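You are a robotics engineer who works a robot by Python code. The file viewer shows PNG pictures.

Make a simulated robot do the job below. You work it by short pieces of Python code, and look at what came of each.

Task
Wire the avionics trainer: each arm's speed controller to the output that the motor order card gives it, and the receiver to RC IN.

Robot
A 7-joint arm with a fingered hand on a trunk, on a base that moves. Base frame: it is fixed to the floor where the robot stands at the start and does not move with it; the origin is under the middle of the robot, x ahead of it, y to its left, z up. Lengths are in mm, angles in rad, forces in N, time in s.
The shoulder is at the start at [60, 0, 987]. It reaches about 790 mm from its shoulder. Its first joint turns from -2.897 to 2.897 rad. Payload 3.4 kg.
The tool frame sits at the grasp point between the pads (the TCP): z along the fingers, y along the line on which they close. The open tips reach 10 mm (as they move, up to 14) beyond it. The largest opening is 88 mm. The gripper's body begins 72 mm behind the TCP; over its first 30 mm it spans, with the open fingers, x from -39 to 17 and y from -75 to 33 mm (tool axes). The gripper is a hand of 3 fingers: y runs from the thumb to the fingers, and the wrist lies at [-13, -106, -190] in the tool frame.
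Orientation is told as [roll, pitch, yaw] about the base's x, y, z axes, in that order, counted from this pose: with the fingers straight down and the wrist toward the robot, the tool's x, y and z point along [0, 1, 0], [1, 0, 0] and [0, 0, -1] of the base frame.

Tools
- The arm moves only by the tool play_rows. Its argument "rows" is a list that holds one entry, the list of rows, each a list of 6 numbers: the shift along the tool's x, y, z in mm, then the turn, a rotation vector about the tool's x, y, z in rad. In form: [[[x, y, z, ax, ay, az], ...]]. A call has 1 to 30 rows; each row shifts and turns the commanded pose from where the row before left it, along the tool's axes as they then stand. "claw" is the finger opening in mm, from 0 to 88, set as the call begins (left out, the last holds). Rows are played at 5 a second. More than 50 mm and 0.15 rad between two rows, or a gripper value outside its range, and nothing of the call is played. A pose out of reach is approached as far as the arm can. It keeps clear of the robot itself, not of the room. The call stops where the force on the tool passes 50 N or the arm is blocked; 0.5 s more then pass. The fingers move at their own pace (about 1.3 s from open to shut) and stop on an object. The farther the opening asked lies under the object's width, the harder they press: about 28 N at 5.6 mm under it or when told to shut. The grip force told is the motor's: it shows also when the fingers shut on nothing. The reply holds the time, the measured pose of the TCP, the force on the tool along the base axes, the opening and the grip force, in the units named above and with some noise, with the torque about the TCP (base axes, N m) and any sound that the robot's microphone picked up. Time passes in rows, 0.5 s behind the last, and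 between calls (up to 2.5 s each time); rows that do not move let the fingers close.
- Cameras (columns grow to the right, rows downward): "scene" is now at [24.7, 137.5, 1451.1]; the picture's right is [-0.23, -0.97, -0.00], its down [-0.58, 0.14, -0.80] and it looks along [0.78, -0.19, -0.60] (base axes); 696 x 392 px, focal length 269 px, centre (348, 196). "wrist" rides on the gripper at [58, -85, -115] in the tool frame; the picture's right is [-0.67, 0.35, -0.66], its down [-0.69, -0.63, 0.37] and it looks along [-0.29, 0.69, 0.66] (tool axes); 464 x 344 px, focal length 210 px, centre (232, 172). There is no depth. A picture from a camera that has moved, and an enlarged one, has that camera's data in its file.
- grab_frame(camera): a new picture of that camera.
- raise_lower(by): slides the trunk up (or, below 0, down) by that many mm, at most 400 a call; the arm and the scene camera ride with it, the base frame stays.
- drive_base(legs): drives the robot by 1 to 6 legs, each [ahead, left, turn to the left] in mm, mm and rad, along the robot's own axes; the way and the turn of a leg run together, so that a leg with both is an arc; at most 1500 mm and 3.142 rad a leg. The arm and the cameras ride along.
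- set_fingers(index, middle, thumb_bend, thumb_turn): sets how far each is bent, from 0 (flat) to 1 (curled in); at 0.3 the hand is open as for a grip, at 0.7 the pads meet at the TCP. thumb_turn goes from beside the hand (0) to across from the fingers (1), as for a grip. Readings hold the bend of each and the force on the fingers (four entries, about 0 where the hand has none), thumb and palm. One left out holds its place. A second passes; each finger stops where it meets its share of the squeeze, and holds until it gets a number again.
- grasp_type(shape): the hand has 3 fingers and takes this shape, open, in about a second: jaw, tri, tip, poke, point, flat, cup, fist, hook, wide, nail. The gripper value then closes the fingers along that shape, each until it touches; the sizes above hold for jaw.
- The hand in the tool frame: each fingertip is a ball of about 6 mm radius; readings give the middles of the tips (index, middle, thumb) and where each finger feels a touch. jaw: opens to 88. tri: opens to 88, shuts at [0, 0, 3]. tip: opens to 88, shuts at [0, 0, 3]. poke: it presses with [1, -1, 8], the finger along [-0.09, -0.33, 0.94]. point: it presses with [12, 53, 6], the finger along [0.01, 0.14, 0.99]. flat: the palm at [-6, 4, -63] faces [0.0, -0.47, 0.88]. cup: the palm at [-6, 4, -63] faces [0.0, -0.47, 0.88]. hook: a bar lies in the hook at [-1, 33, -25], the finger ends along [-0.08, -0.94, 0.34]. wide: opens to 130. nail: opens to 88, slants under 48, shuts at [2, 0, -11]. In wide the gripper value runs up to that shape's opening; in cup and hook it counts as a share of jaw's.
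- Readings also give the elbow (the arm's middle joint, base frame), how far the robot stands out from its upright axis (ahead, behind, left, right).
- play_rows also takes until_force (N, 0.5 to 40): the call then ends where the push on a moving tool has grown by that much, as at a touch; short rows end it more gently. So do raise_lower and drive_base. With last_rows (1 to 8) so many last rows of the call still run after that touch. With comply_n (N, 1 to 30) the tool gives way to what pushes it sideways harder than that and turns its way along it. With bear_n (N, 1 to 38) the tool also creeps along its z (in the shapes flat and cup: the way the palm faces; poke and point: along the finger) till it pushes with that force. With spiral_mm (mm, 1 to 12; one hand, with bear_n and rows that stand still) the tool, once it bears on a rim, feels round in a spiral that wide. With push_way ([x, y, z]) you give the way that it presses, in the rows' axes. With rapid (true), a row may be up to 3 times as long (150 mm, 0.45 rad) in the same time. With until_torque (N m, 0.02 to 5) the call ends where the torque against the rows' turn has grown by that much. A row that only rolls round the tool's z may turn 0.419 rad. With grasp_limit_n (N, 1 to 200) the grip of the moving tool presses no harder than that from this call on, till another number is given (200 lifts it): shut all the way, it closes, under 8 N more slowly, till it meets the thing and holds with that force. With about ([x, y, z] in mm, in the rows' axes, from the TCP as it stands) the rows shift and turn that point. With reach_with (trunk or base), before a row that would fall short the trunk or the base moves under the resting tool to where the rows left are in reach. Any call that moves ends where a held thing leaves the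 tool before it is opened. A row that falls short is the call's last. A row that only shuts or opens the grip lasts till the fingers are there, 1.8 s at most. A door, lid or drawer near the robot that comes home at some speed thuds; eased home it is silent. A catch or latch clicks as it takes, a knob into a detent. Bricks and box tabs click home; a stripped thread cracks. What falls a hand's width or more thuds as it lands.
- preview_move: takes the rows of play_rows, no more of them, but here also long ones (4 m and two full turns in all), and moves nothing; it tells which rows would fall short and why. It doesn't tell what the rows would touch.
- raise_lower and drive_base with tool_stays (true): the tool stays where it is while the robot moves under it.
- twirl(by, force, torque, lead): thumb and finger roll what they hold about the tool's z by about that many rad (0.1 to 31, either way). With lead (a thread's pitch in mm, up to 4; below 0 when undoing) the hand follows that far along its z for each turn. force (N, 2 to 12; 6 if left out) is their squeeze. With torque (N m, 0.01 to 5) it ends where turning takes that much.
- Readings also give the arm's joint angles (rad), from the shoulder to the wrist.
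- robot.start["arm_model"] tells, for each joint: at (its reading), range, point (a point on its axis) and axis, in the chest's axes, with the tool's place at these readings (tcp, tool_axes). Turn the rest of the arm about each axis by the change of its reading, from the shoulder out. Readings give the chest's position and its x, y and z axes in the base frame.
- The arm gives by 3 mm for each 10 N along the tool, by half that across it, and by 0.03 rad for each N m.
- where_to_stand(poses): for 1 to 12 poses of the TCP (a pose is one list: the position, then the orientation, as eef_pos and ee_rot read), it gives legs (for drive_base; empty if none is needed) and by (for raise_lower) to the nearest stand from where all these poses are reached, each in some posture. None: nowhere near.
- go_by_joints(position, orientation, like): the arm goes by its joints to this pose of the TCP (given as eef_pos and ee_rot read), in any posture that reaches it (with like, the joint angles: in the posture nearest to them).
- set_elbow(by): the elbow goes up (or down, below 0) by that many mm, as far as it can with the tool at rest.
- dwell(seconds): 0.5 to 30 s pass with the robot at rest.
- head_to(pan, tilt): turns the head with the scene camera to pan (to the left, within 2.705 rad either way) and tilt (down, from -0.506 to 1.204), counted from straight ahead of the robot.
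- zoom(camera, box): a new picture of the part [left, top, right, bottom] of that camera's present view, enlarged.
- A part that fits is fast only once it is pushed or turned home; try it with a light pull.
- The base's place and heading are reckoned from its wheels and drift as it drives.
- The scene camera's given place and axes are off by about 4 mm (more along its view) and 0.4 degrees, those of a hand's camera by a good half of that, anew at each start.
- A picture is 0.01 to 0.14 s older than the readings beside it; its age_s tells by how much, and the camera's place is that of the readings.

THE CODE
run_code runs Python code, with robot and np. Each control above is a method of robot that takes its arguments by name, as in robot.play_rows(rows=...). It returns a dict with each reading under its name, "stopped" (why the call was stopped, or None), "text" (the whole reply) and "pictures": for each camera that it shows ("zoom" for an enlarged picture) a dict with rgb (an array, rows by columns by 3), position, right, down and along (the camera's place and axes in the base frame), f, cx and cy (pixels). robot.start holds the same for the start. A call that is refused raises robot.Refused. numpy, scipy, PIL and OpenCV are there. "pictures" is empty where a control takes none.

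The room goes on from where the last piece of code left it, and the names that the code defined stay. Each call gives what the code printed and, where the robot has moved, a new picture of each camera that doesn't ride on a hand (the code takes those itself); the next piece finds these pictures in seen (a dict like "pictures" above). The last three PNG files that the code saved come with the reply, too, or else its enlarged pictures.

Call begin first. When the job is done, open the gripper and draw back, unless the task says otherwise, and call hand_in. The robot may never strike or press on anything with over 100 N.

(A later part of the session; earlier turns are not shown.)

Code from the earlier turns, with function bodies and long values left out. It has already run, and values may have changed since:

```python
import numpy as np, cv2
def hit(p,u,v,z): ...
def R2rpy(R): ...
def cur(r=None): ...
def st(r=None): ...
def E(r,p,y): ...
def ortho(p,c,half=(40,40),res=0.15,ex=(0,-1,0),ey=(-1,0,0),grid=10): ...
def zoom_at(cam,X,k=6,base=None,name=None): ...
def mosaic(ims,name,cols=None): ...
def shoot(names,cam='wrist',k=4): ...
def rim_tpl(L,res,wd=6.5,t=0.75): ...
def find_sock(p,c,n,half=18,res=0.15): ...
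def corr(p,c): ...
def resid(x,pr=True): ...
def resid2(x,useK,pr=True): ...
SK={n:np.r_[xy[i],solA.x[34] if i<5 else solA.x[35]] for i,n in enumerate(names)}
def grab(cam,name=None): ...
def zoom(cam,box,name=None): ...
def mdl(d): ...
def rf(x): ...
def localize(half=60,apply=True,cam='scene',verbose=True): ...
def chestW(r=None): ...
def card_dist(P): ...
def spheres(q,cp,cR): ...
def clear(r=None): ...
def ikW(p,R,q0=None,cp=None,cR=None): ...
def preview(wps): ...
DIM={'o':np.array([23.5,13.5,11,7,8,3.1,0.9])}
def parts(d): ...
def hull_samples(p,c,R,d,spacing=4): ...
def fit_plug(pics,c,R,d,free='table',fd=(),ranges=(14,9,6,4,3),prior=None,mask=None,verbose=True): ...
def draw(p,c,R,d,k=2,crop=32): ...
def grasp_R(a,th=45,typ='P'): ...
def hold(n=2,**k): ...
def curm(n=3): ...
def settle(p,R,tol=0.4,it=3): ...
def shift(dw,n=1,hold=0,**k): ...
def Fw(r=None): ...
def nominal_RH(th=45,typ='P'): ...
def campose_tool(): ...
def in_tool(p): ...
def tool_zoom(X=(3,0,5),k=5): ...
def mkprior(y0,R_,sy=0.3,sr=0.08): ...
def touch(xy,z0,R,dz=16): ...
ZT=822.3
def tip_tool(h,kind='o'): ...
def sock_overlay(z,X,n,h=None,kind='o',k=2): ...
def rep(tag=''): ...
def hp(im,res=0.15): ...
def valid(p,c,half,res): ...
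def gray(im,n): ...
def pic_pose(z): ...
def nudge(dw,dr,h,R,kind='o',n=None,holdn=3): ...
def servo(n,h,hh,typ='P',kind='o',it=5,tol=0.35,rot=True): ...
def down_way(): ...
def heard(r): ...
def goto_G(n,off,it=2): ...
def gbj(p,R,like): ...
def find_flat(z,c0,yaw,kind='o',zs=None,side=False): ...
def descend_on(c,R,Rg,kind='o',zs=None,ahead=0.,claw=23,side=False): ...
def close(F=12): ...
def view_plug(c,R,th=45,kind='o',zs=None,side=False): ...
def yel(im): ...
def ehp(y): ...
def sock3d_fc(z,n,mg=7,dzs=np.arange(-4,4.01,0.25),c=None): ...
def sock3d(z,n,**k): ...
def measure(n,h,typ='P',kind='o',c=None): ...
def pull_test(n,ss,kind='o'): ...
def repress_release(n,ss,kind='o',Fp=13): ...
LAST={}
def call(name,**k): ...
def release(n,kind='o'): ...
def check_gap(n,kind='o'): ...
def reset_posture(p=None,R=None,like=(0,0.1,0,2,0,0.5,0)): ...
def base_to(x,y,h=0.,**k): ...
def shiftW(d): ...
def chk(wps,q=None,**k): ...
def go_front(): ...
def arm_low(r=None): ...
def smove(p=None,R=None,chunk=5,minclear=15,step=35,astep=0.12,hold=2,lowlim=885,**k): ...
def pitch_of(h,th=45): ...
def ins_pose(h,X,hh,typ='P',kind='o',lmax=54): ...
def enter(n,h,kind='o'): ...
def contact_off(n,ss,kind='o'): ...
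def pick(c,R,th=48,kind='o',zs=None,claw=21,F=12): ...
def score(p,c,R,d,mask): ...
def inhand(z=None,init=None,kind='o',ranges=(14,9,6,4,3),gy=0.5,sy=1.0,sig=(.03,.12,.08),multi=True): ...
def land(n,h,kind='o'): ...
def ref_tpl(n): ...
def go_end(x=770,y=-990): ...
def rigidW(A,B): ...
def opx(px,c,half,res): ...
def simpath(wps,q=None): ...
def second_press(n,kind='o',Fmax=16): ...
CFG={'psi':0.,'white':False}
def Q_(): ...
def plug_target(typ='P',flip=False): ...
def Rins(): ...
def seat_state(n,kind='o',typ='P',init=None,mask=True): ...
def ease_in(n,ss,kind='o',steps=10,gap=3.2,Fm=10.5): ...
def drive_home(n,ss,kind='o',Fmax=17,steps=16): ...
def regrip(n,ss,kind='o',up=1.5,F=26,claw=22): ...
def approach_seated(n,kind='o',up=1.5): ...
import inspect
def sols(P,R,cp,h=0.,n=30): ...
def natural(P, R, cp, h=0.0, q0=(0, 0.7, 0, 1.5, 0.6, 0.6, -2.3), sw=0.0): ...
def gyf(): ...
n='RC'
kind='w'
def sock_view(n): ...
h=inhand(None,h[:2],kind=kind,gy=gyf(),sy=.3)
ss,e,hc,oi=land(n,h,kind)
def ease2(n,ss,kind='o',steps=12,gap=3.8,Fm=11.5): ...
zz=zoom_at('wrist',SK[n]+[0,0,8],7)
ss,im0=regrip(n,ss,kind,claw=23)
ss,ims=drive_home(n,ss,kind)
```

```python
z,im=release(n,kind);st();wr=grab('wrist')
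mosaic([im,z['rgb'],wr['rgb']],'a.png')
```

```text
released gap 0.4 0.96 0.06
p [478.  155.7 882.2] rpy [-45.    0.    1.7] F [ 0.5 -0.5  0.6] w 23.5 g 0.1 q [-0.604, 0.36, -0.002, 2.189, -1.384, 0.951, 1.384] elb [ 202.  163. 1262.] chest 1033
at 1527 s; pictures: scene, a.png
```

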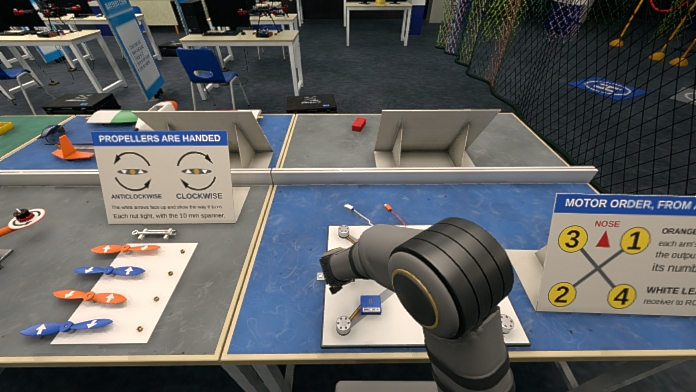

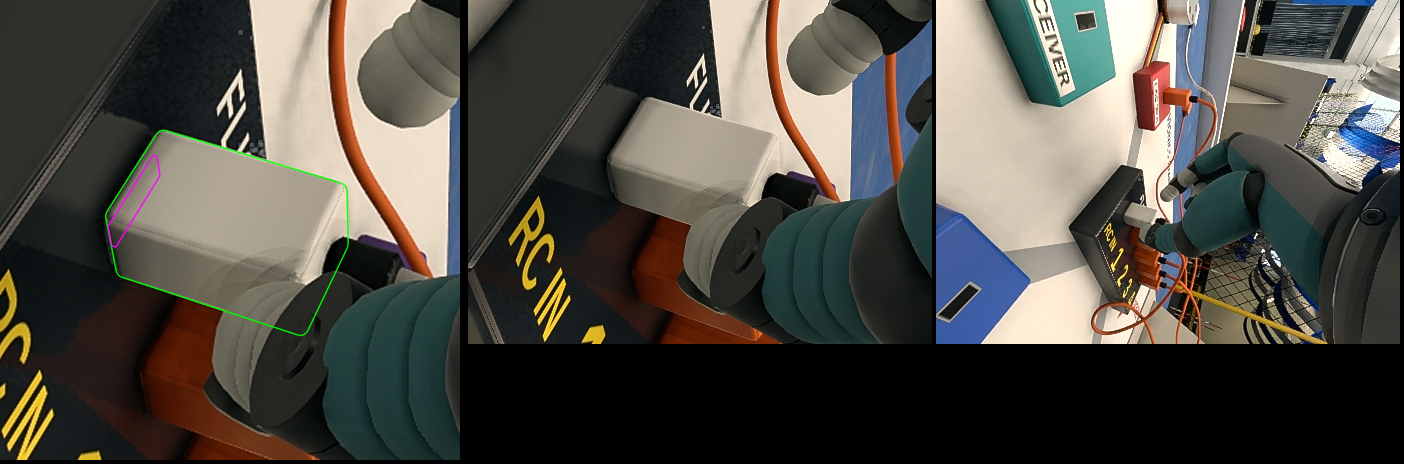

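```python
zz=zoom_at('wrist',SK[n]+[-7,-6,2],7)
mosaic([cv2.resize(np.clip(255*(zz['rgb']/255.)**0.6,0,255).astype(np.uint8),None,fx=2.5,fy=2.5,interpolation=cv2.INTER_CUBIC)],'a.png')
```

```text
at 1527 s; pictures: a.png
```

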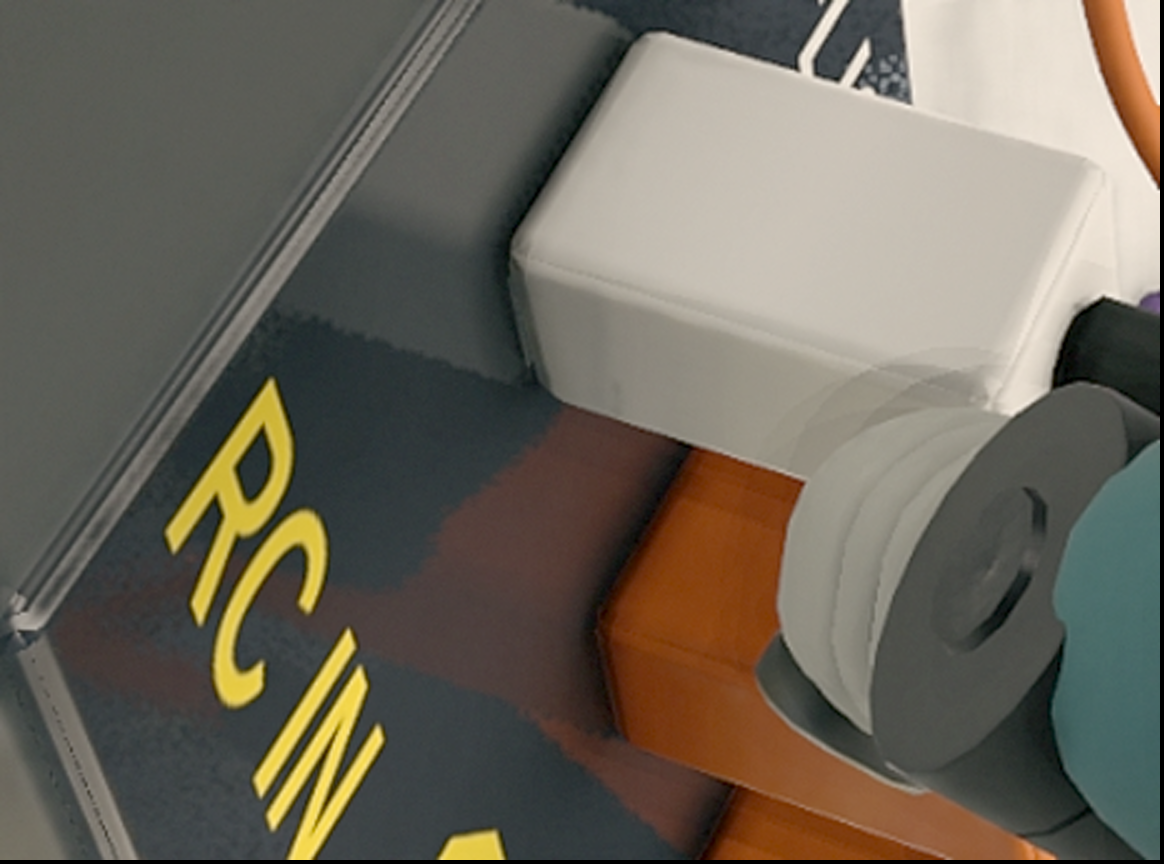

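```python
p,Rt=cur();shift(-Rt[:,2]*45,n=4,hold=2);wr=grab('wrist');st()
p,Rt=cur();smove(p+[-10,10,100],Rt);st()
smove([560,200,1080],E(0,0,-10));smove([640,170,1020],E(35,0,-30));st()
sc=grab('scene');z1=zoom_at('scene',[700,230,840],4,sc);wr2=grab('wrist')
mosaic([wr['rgb'],wr2['rgb'],z1['rgb']],'a.png',2)
```

```text
p [476.5 187.3 914.4] rpy [-45.    0.    1.7] F [0.1 0.3 0.5] w 23.5 g 0.2 q [-0.639, 0.319, 0.045, 2.107, -1.262, 1.042, 1.262] elb [ 192.  159. 1270.] chest 1033
p [ 464.6  197.3 1014.1] rpy [-44.8  -0.1   1.8] F [0.7 0.2 0.4] w 23.5 g 0.0 q [-0.641, 0.093, 0.084, 2.025, -1.093, 1.185, 0.956] elb [ 145.  126. 1289.] chest 1033
p [ 639.   168.1 1020.3] rpy [ 34.8  -0.1 -30.1] F [0.4 0.1 0.3] w 23.5 g 0.0 q [-0.086, 0.241, -0.028, 1.798, 0.208, 0.251, 0.62] elb [ 195.   98. 1281.] chest 1033
at 1534 s; pictures: scene, a.png
```

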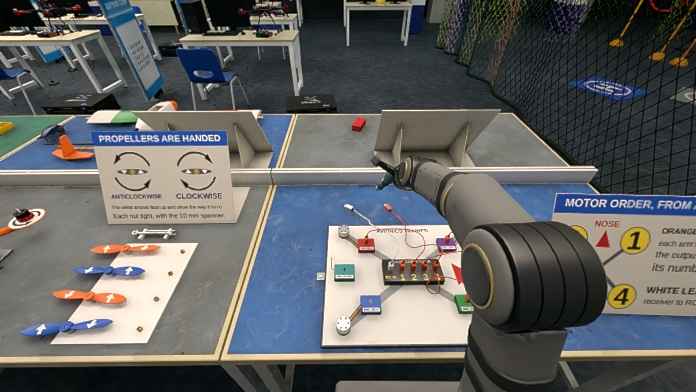

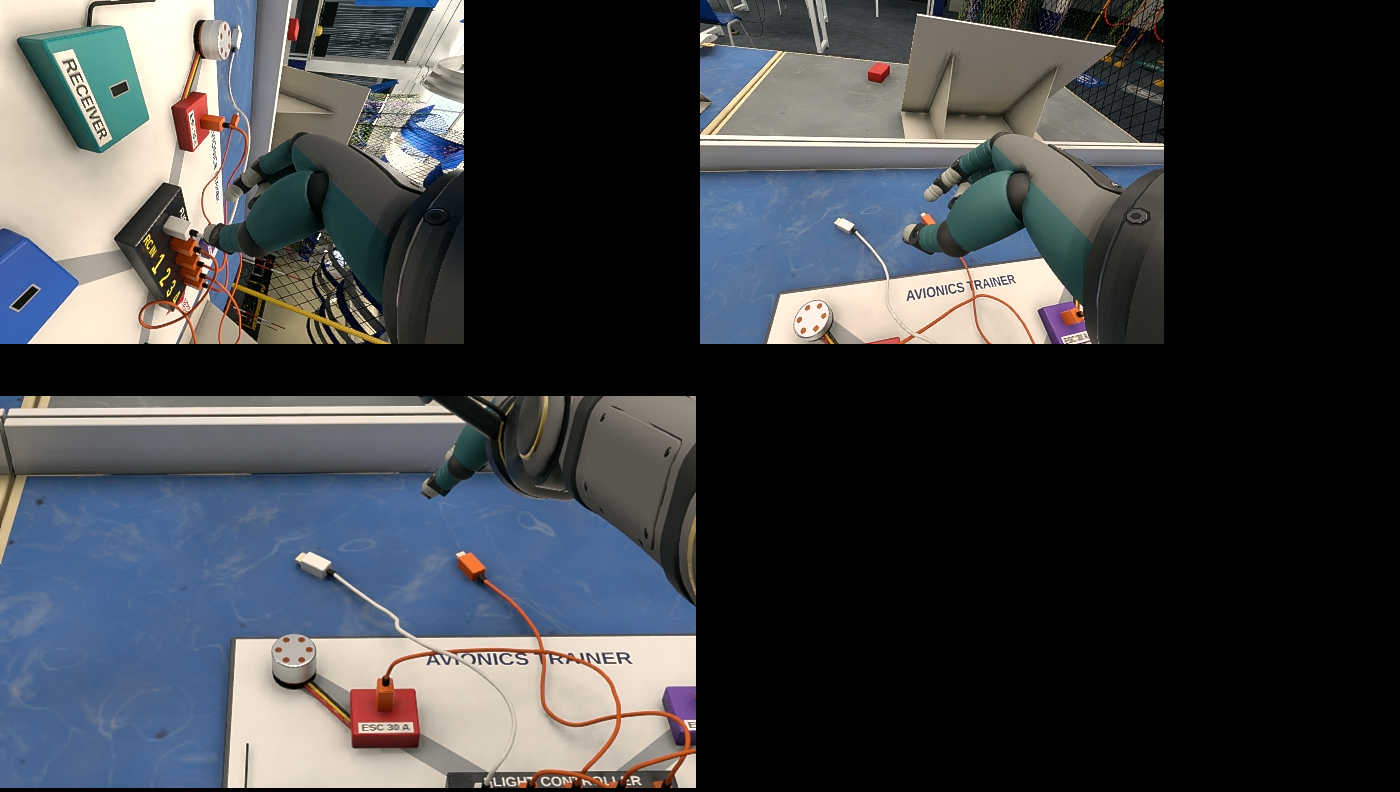

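```python
CFG['white']=True
a_=hit(z1,302,163,ZT+7);b_=hit(z1,331,177,ZT+7);yaw=np.arctan2(*(a_-b_)[[1,0]]);c0=hit(z1,317,170,ZT+7);print(a_,b_,c0,np.degrees(yaw))
zz=zoom_at('scene',c0,12);c,R=find_flat(zz,c0,yaw,'w')
Rg=grasp_R(R[:,0],48);print(np.degrees(R2rpy(Rg)).round());simpath([(c-Rg[:,2]*65+[0,0,40],Rg),(c,Rg)])
mosaic([draw(zz,c,R,DIM['w'])],'a.png')
```

```text
[750.986 269.612 829.3  ] [733.542 243.99  829.3  ] [742.208 256.272 829.3  ] 55.751560426436285
fit n 118 med 0.14 inl 0.62
plug [744.6 257.2 828. ] yaw 56.5
[ 48.   0. -33.]
   True [ 0.1   0.72  0.3   1.6   0.29 -0.17  0.59]
   True [-0.05  1.03  0.23  1.35  0.34 -0.25  0.57]
at 1534 s; pictures: a.png
```

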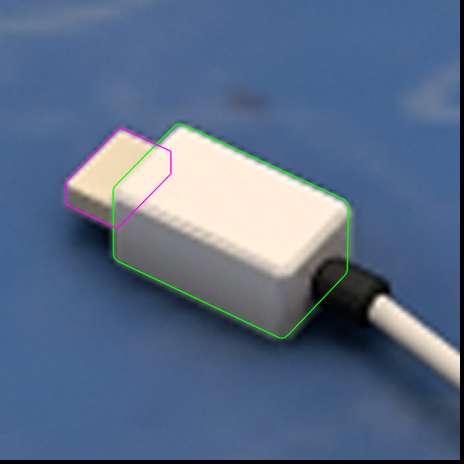

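```python
smove([690,205,960],E(45,0,-33));st()
h,ims=pick(c,R,47,'w',claw=21)
print(pitch_of(h),gyf());mosaic(ims,'a.png')
sc=grab('scene');mosaic([zoom_at('scene',[600,200,880],4,sc)['rgb']],'b.png')
```

```text
p [691.  202.1 959.7] rpy [ 45.1   0.2 -33.2] F [ 1.2 -0.  -0.7] w 23.5 g 0.0 q [0.059, 0.518, 0.208, 1.702, 0.344, -0.038, 0.576] elb [ 259.   89. 1243.] chest 1033
p [718.2 219.4 912.7] rpy [ 47.    0.1 -33.4] F [ 0.2 -0.3  0.5] w 20.8 g 0.0 q [0.052, 0.719, 0.246, 1.578, 0.33, -0.143, 0.571] elb [ 295.   91. 1206.] chest 1033
fit n 112 med 0.11 inl 1.0
plug [744.8 258.9 828. ] yaw 55.8
STOPPED play_rows stopped in row 19: the force on the tool changed by as much as was ask
down F [-0.9  0.3  1.4] [0.0, 0.0, 0.0, 0.0, 0.6, 0.1] z 829.6 aim 830.3
grasp in plug [ 3.7  0.3 -1.1] plug [744.1 258.1 829.4] q 0.03 yaw err -0.5
closed 11.0 [10.7, 0.0, 0.0, 0.1, 10.8, 0.0]
p [743.1 254.9 854.8] rpy [ 46.9  -0.1 -34. ] F [ 0.8 -0.8  0.1] w 11.0 g 11.8 q [-0.106, 0.941, 0.147, 1.377, 0.433, -0.187, 0.543] elb [ 328.  121. 1159.] chest 1033
inhand c [ 0.2 -1.2  3.2] grasp in plug [-0.7 -1.7  0.3] rot [-0.3  1.  -0.9] score [(0.134, -1.2), (0.136, -1.2), (0.136, -1.1), (0.136, -1.1)] g 11.8
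1.0216221631902986 0.0
at 1552 s; pictures: scene, a.png, b.png
```

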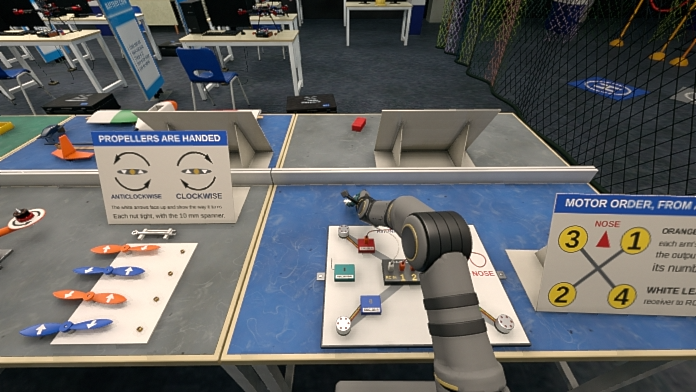

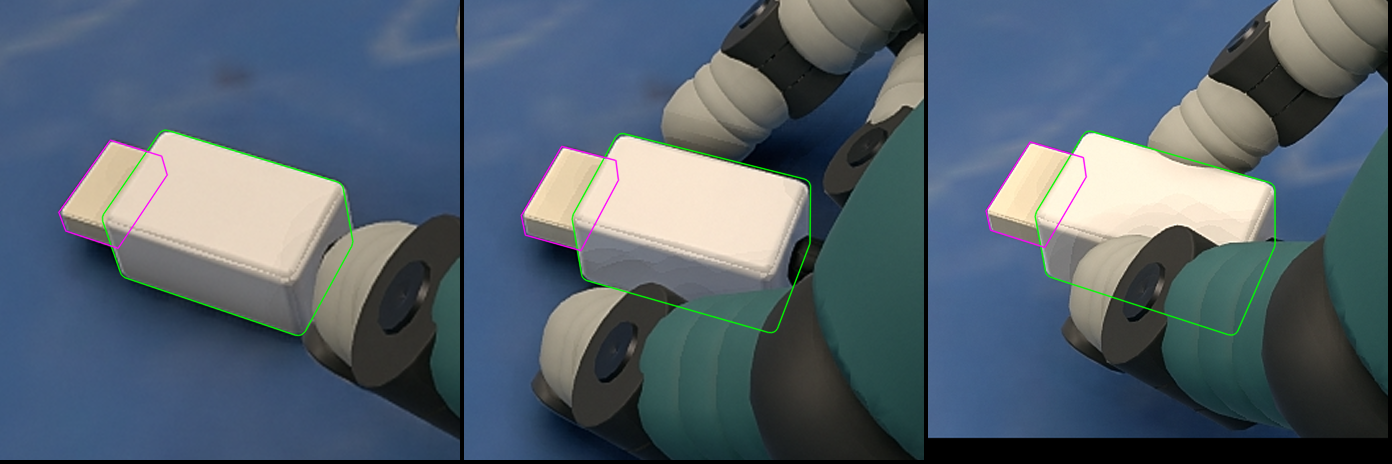

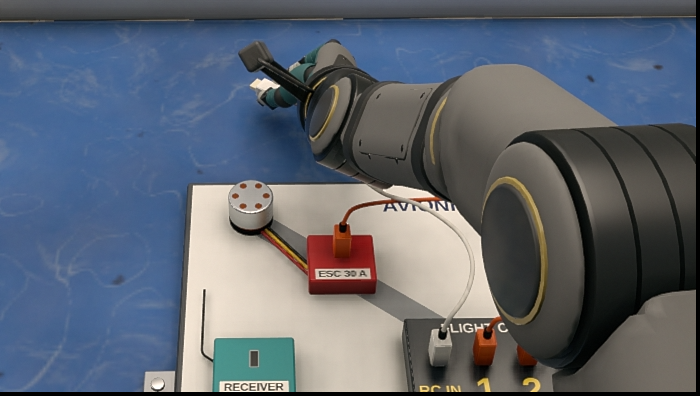

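```python
CFG['white']=False
wps=[([715,240,940],E(45,0,-30)),([640,235,1025],E(25,0,-20)),([555,250,1040],E(-5,0,-8)),([490,268,965],E(-42,0,1))]
simpath(wps)
for P,Rr in wps: smove(P,Rr,hold=0,step=20,astep=0.09);st()
hold(3)
h=inhand(None,h[:2],kind='w',gy=gyf(),sy=.4);print(pitch_of(h),gyf())
sc=grab('scene');z1=zoom_at('scene',[520,220,880],3,sc)
mosaic([draw(in_tool(h[2]),h[0],h[1],DIM['w']),grab('wrist')['rgb'],z1['rgb']],'a.png',2)
```

```text
True [-0.04  0.65  0.16  1.55  0.4  -0.03  0.52]
   True [-0.48  0.33 -0.31  1.61  0.13  0.45  0.63]
   True [-0.83  0.2  -0.41  1.66 -0.45  0.83  0.79]
   True [-1.12  0.4  -0.37  1.79 -0.92  1.1   1.01]
p [713.3 239.3 940.2] rpy [ 45.1  -0.3 -30.2] F [-0.1 -0.5  0.1] w 9.8 g 12.2 q [-0.042, 0.653, 0.166, 1.557, 0.401, -0.037, 0.515] elb [ 287.  107. 1221.] chest 1033
p [ 640.6  236.4 1024.4] rpy [ 25.1   0.1 -20.4] F [-0.6  0.4 -0.7] w 9.8 g 11.9 q [-0.485, 0.342, -0.318, 1.604, 0.131, 0.452, 0.639] elb [ 210.  136. 1270.] chest 1033
p [ 555.7  249.5 1040.8] rpy [-4.9  0.1 -7.7] F [ 0.2 -0.9  0.1] w 9.8 g 12.0 q [-0.817, 0.208, -0.408, 1.648, -0.426, 0.827, 0.759] elb [ 169.  144. 1281.] chest 1033
p [490.2 266.5 964.3] rpy [-42.2  -0.2   1.1] F [0.  0.3 1. ] w 10.6 g 11.6 q [-1.11, 0.403, -0.368, 1.794, -0.927, 1.096, 1.004] elb [ 168.  203. 1260.] chest 1033
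inhand c [ 1.  -0.3  3.9] grasp in plug [-1.7 -0.8  0.4] rot [ 3.9 -1.8  2. ] score [(0.165, -0.3), (0.166, -0.3), (0.166, -0.3), (0.167, -0.3)] g 12.1
-1.8424261243490312 0.6000000000000005
at 1565 s; pictures: scene, a.png
```

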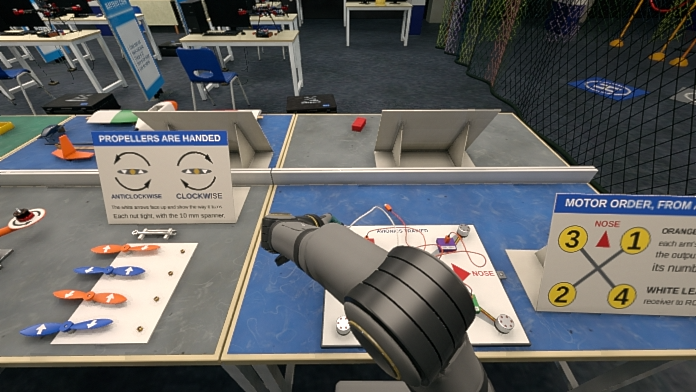

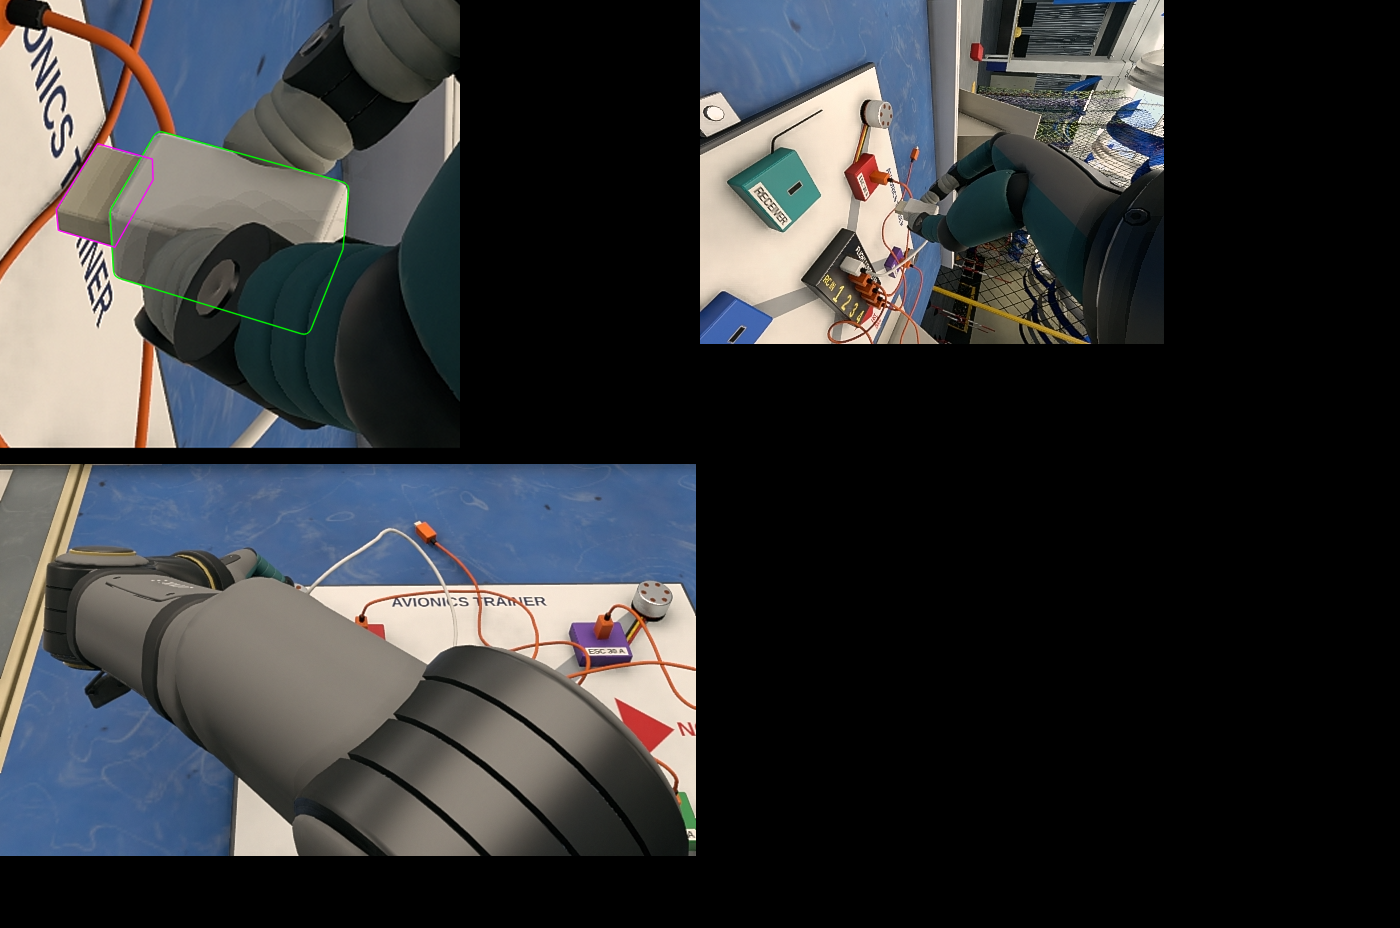

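```python
n='rx';kind='w'
P,Rr=ins_pose(h,SK[n],32,kind=kind);smove(P,Rr,step=15,astep=0.06);st()
h=inhand(None,h[:2],kind=kind,gy=gyf(),sy=.3)
P,Rr=ins_pose(h,SK[n],14,kind=kind);smove(P,Rr,step=10,astep=0.06,hold=3);st()
h=inhand(None,h[:2],kind=kind,gy=gyf(),sy=.3);print(gyf())
e,z,X=servo(n,h,7,kind=kind,it=4);st()
h=inhand(None,h[:2],kind=kind,gy=gyf(),sy=.3);print(gyf())
e,er,s,z,X,p,R=measure(n,h,'P',kind)
mosaic([sock_overlay(z,X,n,h,kind),draw(in_tool(h[2]),h[0],h[1],DIM[kind])],'a.png')
```

```text
p [478.2 269.6 904. ] rpy [-47.   -1.9   5.5] F [ 0.  -0.1 -0.5] w 10.7 g 12.9 q [-1.173, 0.531, -0.365, 1.894, -1.054, 1.021, 1.204] elb [ 173.  235. 1242.] chest 1033
inhand c [ 0.9 -0.   4.3] grasp in plug [-1.9 -0.5  0.8] rot [ 4.5 -2.7  2.6] score [(0.158, -0.0), (0.159, -0.0), (0.16, -0.0), (0.161, -0.0)] g 12.9
p [477.8 272.4 885.6] rpy [-47.5  -2.4   5.5] F [-0.   0.9 -0.6] w 10.7 g 12.4 q [-1.176, 0.59, -0.361, 1.883, -1.066, 1.005, 1.255] elb [ 177.  246. 1233.] chest 1033
inhand c [ 0.7 -0.1  4.2] grasp in plug [-1.7 -0.6  0.8] rot [ 3.7 -2.6  3.1] score [(0.123, -0.1), (0.124, -0.1), (0.124, -0.1), (0.124, -0.1)] g 12.4
0.6000000000000005
  e [-0.46  2.46 14.1 ] rot [0.  0.7 0.2] s 0.97 sock-map [-0.2 -0.3 -0.5]
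  e [-0.75 -0.36  6.58] rot [0.  0.7 0.3] s 0.94 sock-map [1.4 0.4 0.2]
  e [-1.19 -0.19  7.24] rot [0.  0.8 0.3] s 0.94 sock-map [0.1 0.2 0.2]
  e [0.28 0.1  7.21] rot [0.  0.8 0.3] s 0.94 sock-map [ 1.   0.3 -0. ]
p [479.  270.8 879.4] rpy [-47.5  -2.4   5.5] F [ 0.1 -0.5 -0.6] w 12.1 g 11.7 q [-1.173, 0.606, -0.363, 1.888, -1.073, 0.991, 1.274] elb [ 178.  247. 1230.] chest 1033
inhand c [ 0.5 -1.3  3.8] grasp in plug [-1.3  0.1  0.5] rot [ 0.7 -1.8  0.3] score [(0.15, -1.3), (0.152, -1.2), (0.154, -1.2), (0.154, -1.2)] g 11.7
-1.3499999999999996
  e [0.02 0.01 7.59] rot [-0.7 -2.   3.4] s 0.94 sock-map [ 1.   0.3 -0. ]
at 1571 s; pictures: scene, a.png
```

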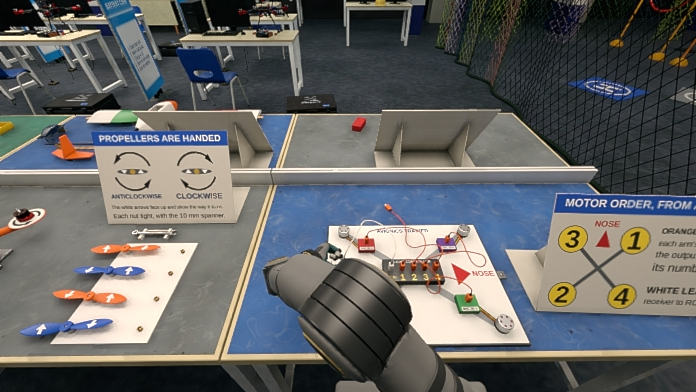

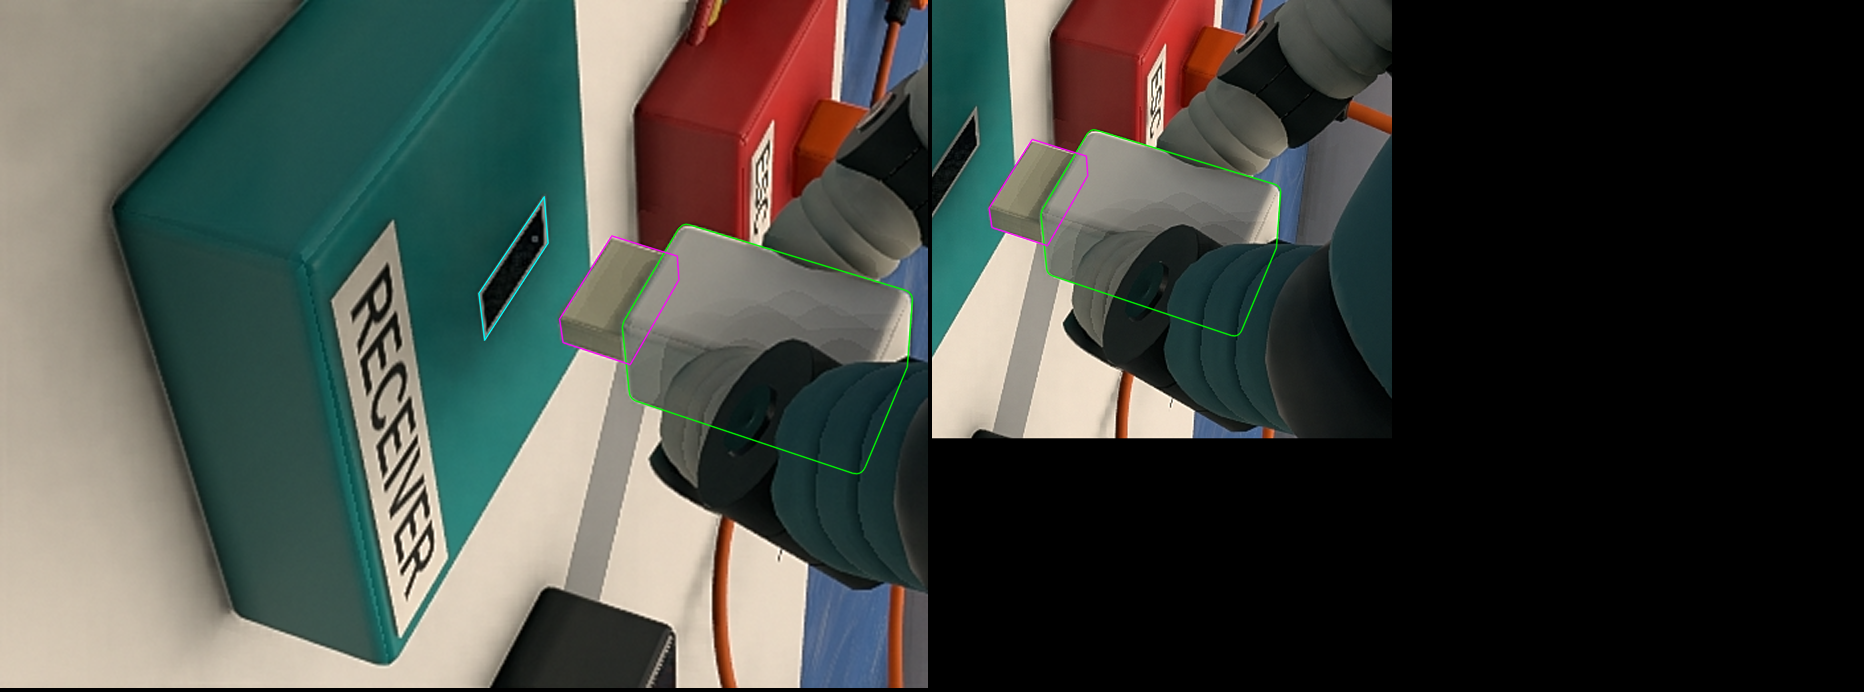

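```python
e,z,X=servo(n,h,6,kind=kind,it=3);st()
h=inhand(None,h[:2],kind=kind,gy=gyf(),sy=.3);print(gyf())
e,z,X=servo(n,h,5,kind=kind,it=2);st()
ss,e,hc,oi=land(n,h,kind);st()
zz=zoom_at('wrist',SK[n]+[0,0,4],9)
mosaic([ss['im'],oi,zz['rgb']],'a.png')
```

```text
e [0.02 0.   7.59] rot [-0.7 -2.   3.4] s 0.94 sock-map [ 1.   0.3 -0. ]
  e [0.59 0.5  6.24] rot [0.1 0.2 0.1] s 0.96 sock-map [1.1 0.7 0.1]
  e [ 0.33 -0.65  5.76] rot [0.2 0.1 0.1] s 0.97 sock-map [-0.4  1.1 -0.2]
p [480.  269.  877.4] rpy [-46.5  -0.3   2.2] F [ 0.6 -0.2  0.8] w 10.9 g 12.0 q [-1.131, 0.623, -0.344, 1.833, -0.995, 1.016, 1.211] elb [ 187.  248. 1225.] chest 1033
inhand c [ 0.7 -0.9  4.3] grasp in plug [-1.7 -0.3  0.9] rot [ 2.9 -1.6 -0.5] score [(0.128, -0.9), (0.129, -0.9), (0.129, -0.9), (0.129, -0.9)] g 12.0
-0.6000000000000005
  e [ 0.92 -0.99  5.29] rot [ 0.  -0.7 -2.1] s 0.97 sock-map [-0.4  1.1 -0.2]
  e [0.33 0.3  5.19] rot [-0.1 -0.1  0.1] s 0.96 sock-map [1.5 1.2 1.1]
p [478.9 270.  876.8] rpy [-46.6   0.5   4.3] F [-0.4  0.1  0.3] w 10.9 g 12.1 q [-1.134, 0.609, -0.342, 1.854, -1.016, 0.991, 1.201] elb [ 186.  248. 1228.] chest 1033
  e [0.33 0.3  5.19] rot [-0.1 -0.1  0.1] s 0.96 sock-map [1.5 1.2 1.1]
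  e [-0.46  0.42  2.2 ] rot [-0.1 -0.   0.2] s 0.89 sock-map [ 0.2  0.3 -1.4]
  e [-0.34  0.36  2.22] rot [-0.1 -0.   0.1] s 0.94 sock-map [ 0.2  0.4 -1.3]
  e [ 0.24 -0.54  1.86] rot [-0.1 -0.   0.1] s 0.91 sock-map [ 0.8  1.8 -1.2]
  e [-0.02  0.41  2.39] rot [-0.1 -0.1  0.1] s 0.95 sock-map [-0.3  0.9 -1.1]
STOPPED play_rows stopped in row 6: the force on the tool changed by as much as was aske
  gap 1.9 c-X [-0.4 -0.7 13.6] tilt [1.6 0.6 0.4] G-X [ 0.2  1.  20. ] s 0.79 q 0.06 F [ 0.2 -0.   0.8] g 11.6
p [478.8 271.1 871. ] rpy [-46.6   0.3   4.3] F [-0.1  0.6  1. ] w 11.5 g 11.6 q [-1.136, 0.621, -0.34, 1.855, -1.018, 0.986, 1.215] elb [ 183.  248. 1224.] chest 1033
at 1581 s; pictures: scene, a.png
```

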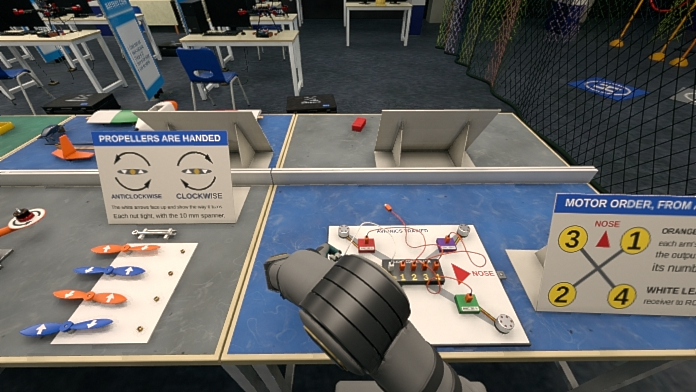

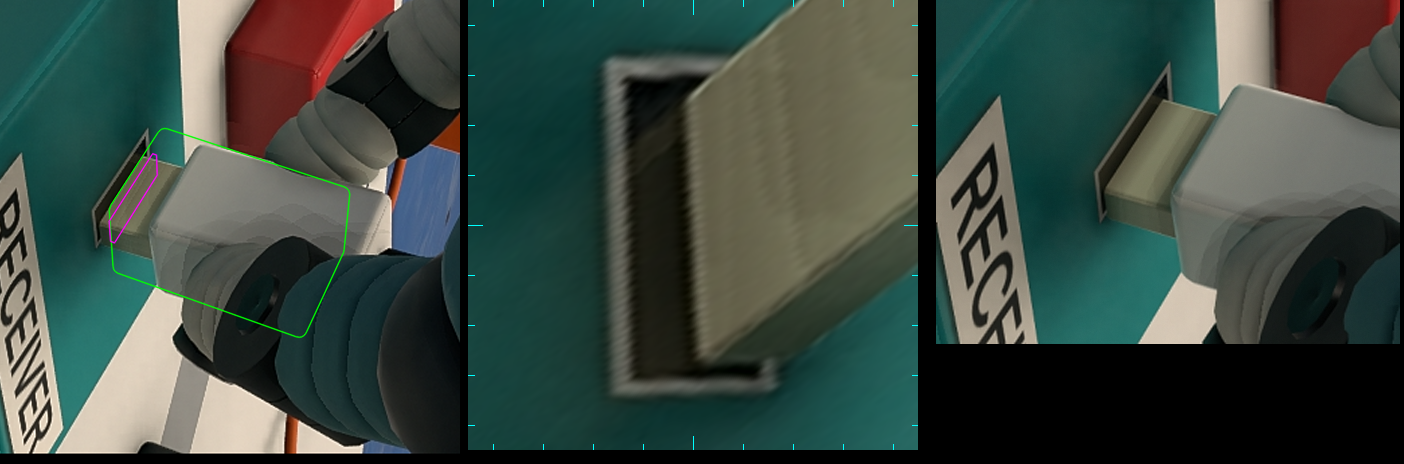

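```python
ssrc=inspect.getsource(seat_state)
ssrc=ssrc.replace("    for c0,R_ in inits:","    if kind[0]=='w' and len(inits)>1: inits=inits[:1]\n    for c0,R_ in inits:").replace("ranges=(18,12,8,5,3)","ranges=((12,8,5,3) if kind[0]=='w' else (18,12,8,5,3))")
exec(ssrc,globals())
LAST.pop(n,None)
shift([0,0,2.5],hold=1);p,Rt=cur();nudge(np.array([0.1,1.75,0]),np.radians([0,0,-2.]),h,Rt,kind)
r=shift([0,0,-6],n=6,until_force=2.5);r=hold(3)
ss=seat_state(n,kind,init=h[:2]);st()
zz=zoom_at('wrist',SK[n]+[0,0,4],9)
mosaic([ss['im'],ortho(ss['z'],ss['X'],(9,9),0.04,grid=2),zz['rgb']],'a.png')
```

```text
STOPPED play_rows stopped in row 6: the force on the tool changed by as much as was aske
  gap 6.1 c-X [ 1.   0.4 17.7] tilt [-0.5  2.9  0.1] G-X [ 1.   2.9 19.3] s 0.74 q 0.09 F [-0.2 -0.2 -0.3] g 12.0
p [479.3 272.1 871.6] rpy [-46.7   0.4   2.3] F [-0.7  0.4 -0.5] w 10.9 g 12.0 q [-1.126, 0.646, -0.333, 1.815, -0.984, 1.018, 1.206] elb [ 189.  251. 1223.] chest 1033
at 1585 s; pictures: scene, a.png
```

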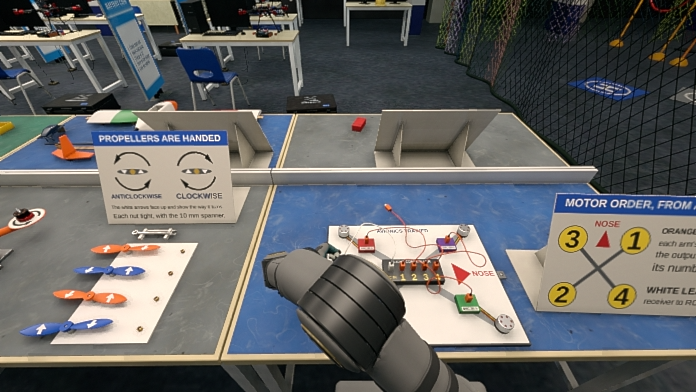

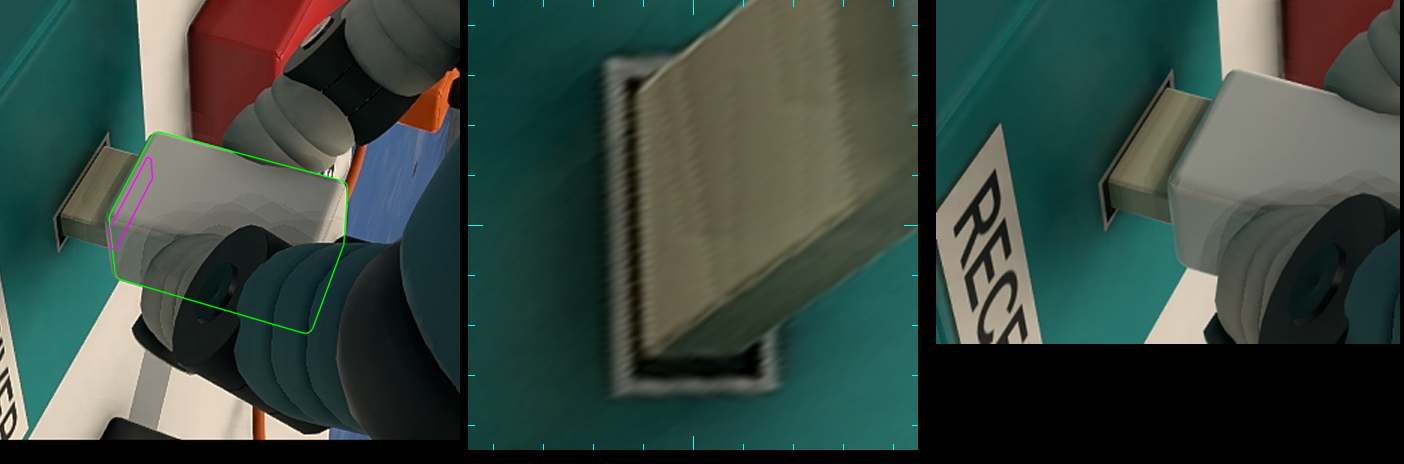

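```python
ss,ims=ease2(n,ss,kind,steps=11);st()
zz=zoom_at('wrist',SK[n]+[0,0,8],7)
mosaic([ims[len(ims)//2],ims[-1],zz['rgb']],'a.png')
```

```text
gap 6.1 c-X [ 0.8  0.7 17.7] tilt [-1.4  2.2  0.4] G-X [ 0.6  3.4 18.8] s 0.74 q 0.06 F [0.6 0.2 2.6] g 12.4
  gap 6.0 c-X [ 0.8  0.3 17.7] tilt [-0.1  2.1  0.2] G-X [ 0.3  3.1 18.7] s 0.74 q 0.08 F [0.3 0.8 3.8] g 12.2
  gap 5.6 c-X [ 0.8 -0.1 17.2] tilt [1.  2.6 0.5] G-X [ 0.4  2.5 17.9] s 0.76 q 0.05 F [0.8 0.8 4.8] g 11.9
  gap 4.8 c-X [ 0.9 -0.  16.4] tilt [0.7 3.6 0.1] G-X [ 0.4  2.9 17. ] s 0.74 q 0.08 F [0.7 1.  5.6] g 11.8
  gap 4.5 c-X [ 0.5  0.2 16.2] tilt [-0.1  2.2  0.2] G-X [ 0.1  2.7 16.8] s 0.73 q 0.07 F [0.5 0.8 6.5] g 11.7
  gap 4.0 c-X [ 0.3  0.4 15.7] tilt [-0.8  1.7 -0.2] G-X [-0.1  2.9 16.1] s 0.72 q 0.08 F [0.7 1.4 7.6] g 11.7
  gap 3.7 c-X [ 0.3  1.4 15.3] tilt [-4.6  1.2  0.1] G-X [-0.2  4.  15.5] s 0.74 q 0.06 F [0.9 1.6 8.4] g 12.2
p [479.5 274.1 868.2] rpy [-47.    0.2   2.3] F [1.1 0.8 8.6] w 11.0 g 12.2 q [-1.129, 0.658, -0.333, 1.813, -0.986, 1.014, 1.218] elb [ 189.  251. 1220.] chest 1032
at 1592 s; pictures: scene, a.png
```

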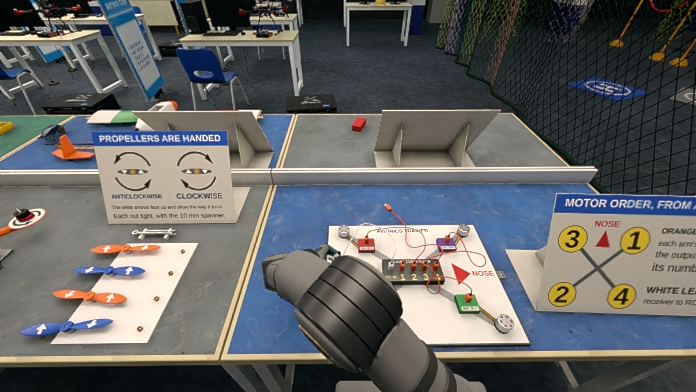

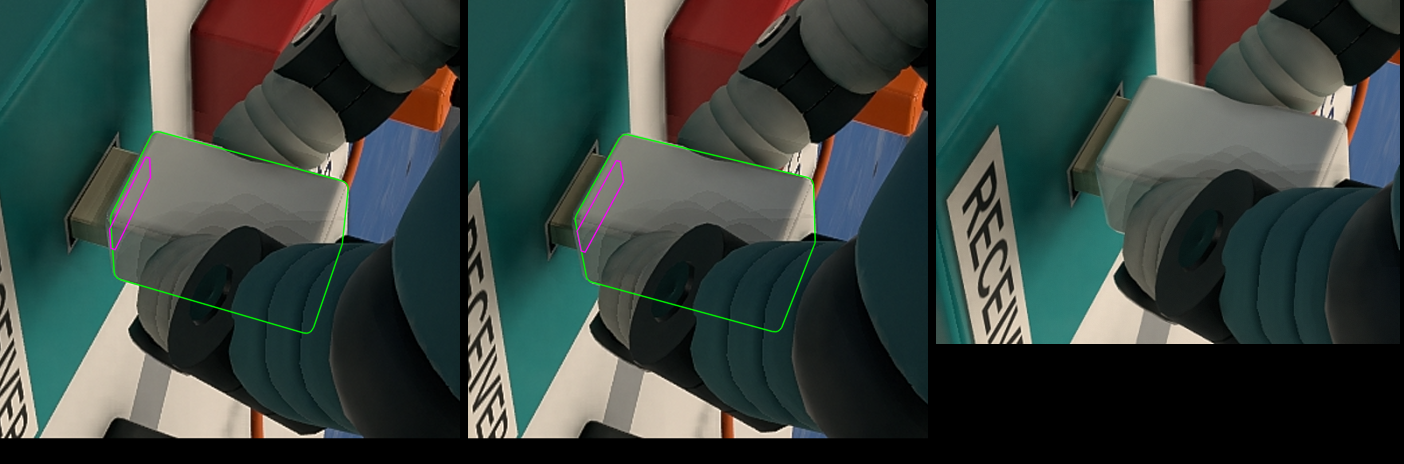

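```python
ss['off'][:2]*=0.3
ss,im0=regrip(n,ss,kind,claw=23);st()
ss,ims=drive_home(n,ss,kind);st()
mosaic([im0,ims[0],ims[-1]],'a.png')
```

```text
regrip dG [ 0.1 -2.6  1.6]
  regrip dG [ 0.3 -0.7  0.5]
  gap 3.6 c-X [ 0.3  0.7 15.3] tilt [-2.3  2.4 -0.8] G-X [ 0.2  0.2 17.4] s 0.77 q 0.05 F [ 0.3  0.3 -0.3] g 0.0
  gap 4.0 c-X [ 0.8  1.1 15.7] tilt [-2.8  3.2  0.3] G-X [ 0.3  0.1 17.2] s 0.75 q 0.06 F [ 0.3 -0.2  0.1] g 25.7
p [479.8 269.6 868.9] rpy [-44.9   0.2   1.3] F [ 1.5 -0.6  0.2] w 6.8 g 25.7 q [-1.119, 0.632, -0.337, 1.833, -0.977, 0.995, 1.227] elb [ 190.  251. 1225.] chest 1032
  gap 3.9 c-X [ 0.9  0.3 15.6] tilt [-0.1  3.7  0. ] G-X [ 0.3 -0.9 17. ] s 0.74 q 0.05 F [0.7 0.6 0.8] g 25.5
  gap 4.3 c-X [ 0.8  0.8 15.9] tilt [-2.   3.1  0.7] G-X [ 0.3 -0.4 16.3] s 0.72 q 0.06 F [1.5 0.3 4.6] g 26.1
  gap 4.3 c-X [ 0.9  0.2 15.9] tilt [-0.3  3.8  0.6] G-X [ 0.6 -1.  15.7] s 0.72 q 0.07 F [2.  0.3 8. ] g 25.7
  gap 4.0 c-X [ 0.8  0.1 15.6] tilt [0.1 3.4 0.9] G-X [ 0.4 -1.1 15.3] s 0.74 q 0.05 F [2.1 0.7 9. ] g 26.4
   >> ['heard: snap'] t 1603.7
  gap 2.0 c-X [ 0.4  0.3 13.7] tilt [-0.2  2.   0.1] G-X [ 0.2 -1.6 13.5] s 0.69 q 0.04 F [0.7 0.7 7.3] g 25.5
  gap 0.7 c-X [ 0.1  0.4 12.4] tilt [-1.6 -0.5  1.3] G-X [ 0.2 -1.9 12.6] s 0.99 q 0.04 F [0.6 1.  9.5] g 26.1
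  gap 0.5 c-X [-0.   0.6 12.2] tilt [-2.3 -0.5  1.4] G-X [ 0.4 -1.9 11.9] s 0.99 q 0.05 F [-1.3  1.2 13.1] g 26.3
  gap 0.4 c-X [-0.1  0.6 12. ] tilt [-1.6 -0.9  0.6] G-X [-0.1 -1.4 11.5] s 0.98 q 0.05 F [-0.6  1.2 16.4] g 25.8
  gap 0.4 c-X [ 0.1  0.4 12. ] tilt [-1.  -0.2 -0.1] G-X [ 0.1 -1.1 10.2] s 0.98 q 0.06 F [-1.1  1.7 17.8] g 25.9
p [478.2 269.5 861.7] rpy [-45.   -0.1   1.2] F [-2.4  1.9 16.6] w 6.4 g 25.9 q [-1.119, 0.654, -0.337, 1.831, -0.984, 0.986, 1.25] elb [ 193.  250. 1221.] chest 1032
at 1607 s; pictures: scene, a.png
```

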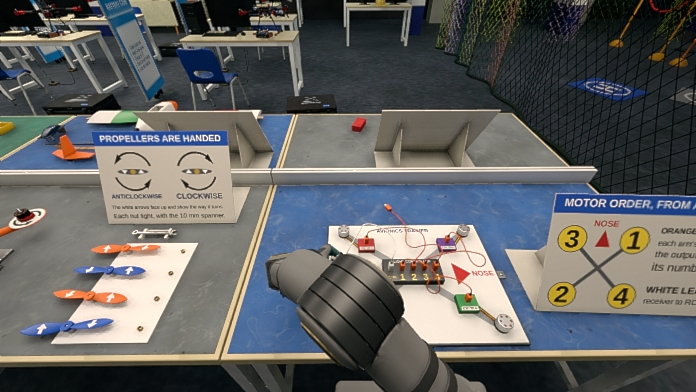

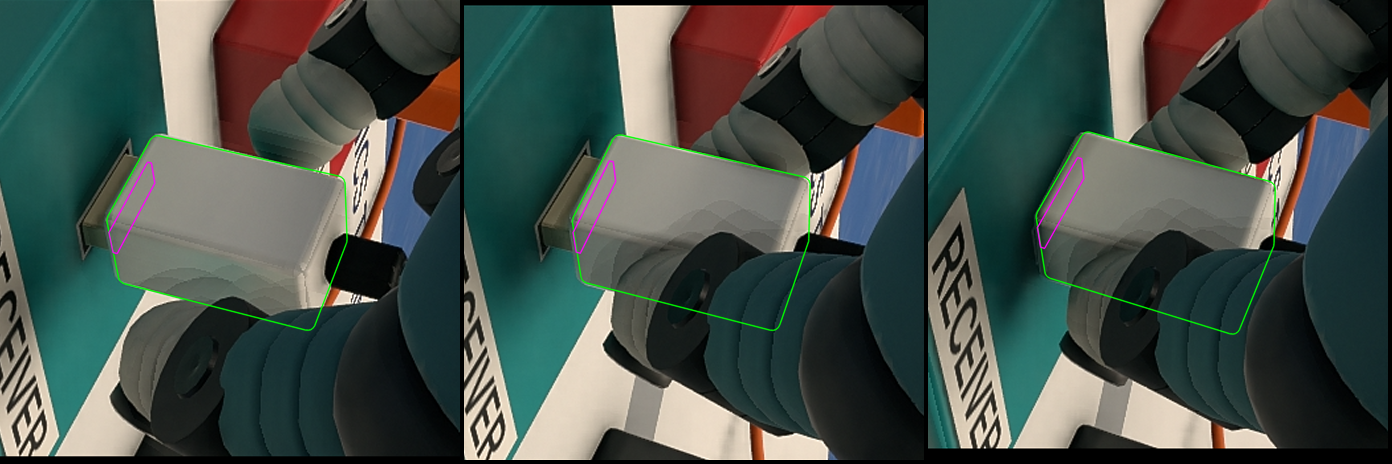

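```python
z,im=release(n,kind);st()
zz=zoom_at('wrist',SK[n]+[-3,0,4],8)
mosaic([im,cv2.resize(np.clip(255*(zz['rgb']/255.)**0.7,0,255).astype(np.uint8),None,fx=2,fy=2,interpolation=cv2.INTER_CUBIC)],'a.png')
```

```text
released gap 0.5 0.99 0.07
p [480.6 278.9 880.4] rpy [-44.9   0.3   1.2] F [-0.1 -0.2  0.4] w 25.6 g 0.0 q [-1.121, 0.621, -0.326, 1.799, -0.958, 1.03, 1.194] elb [ 187.  246. 1225.] chest 1032
at 1614 s; pictures: scene, a.png
```

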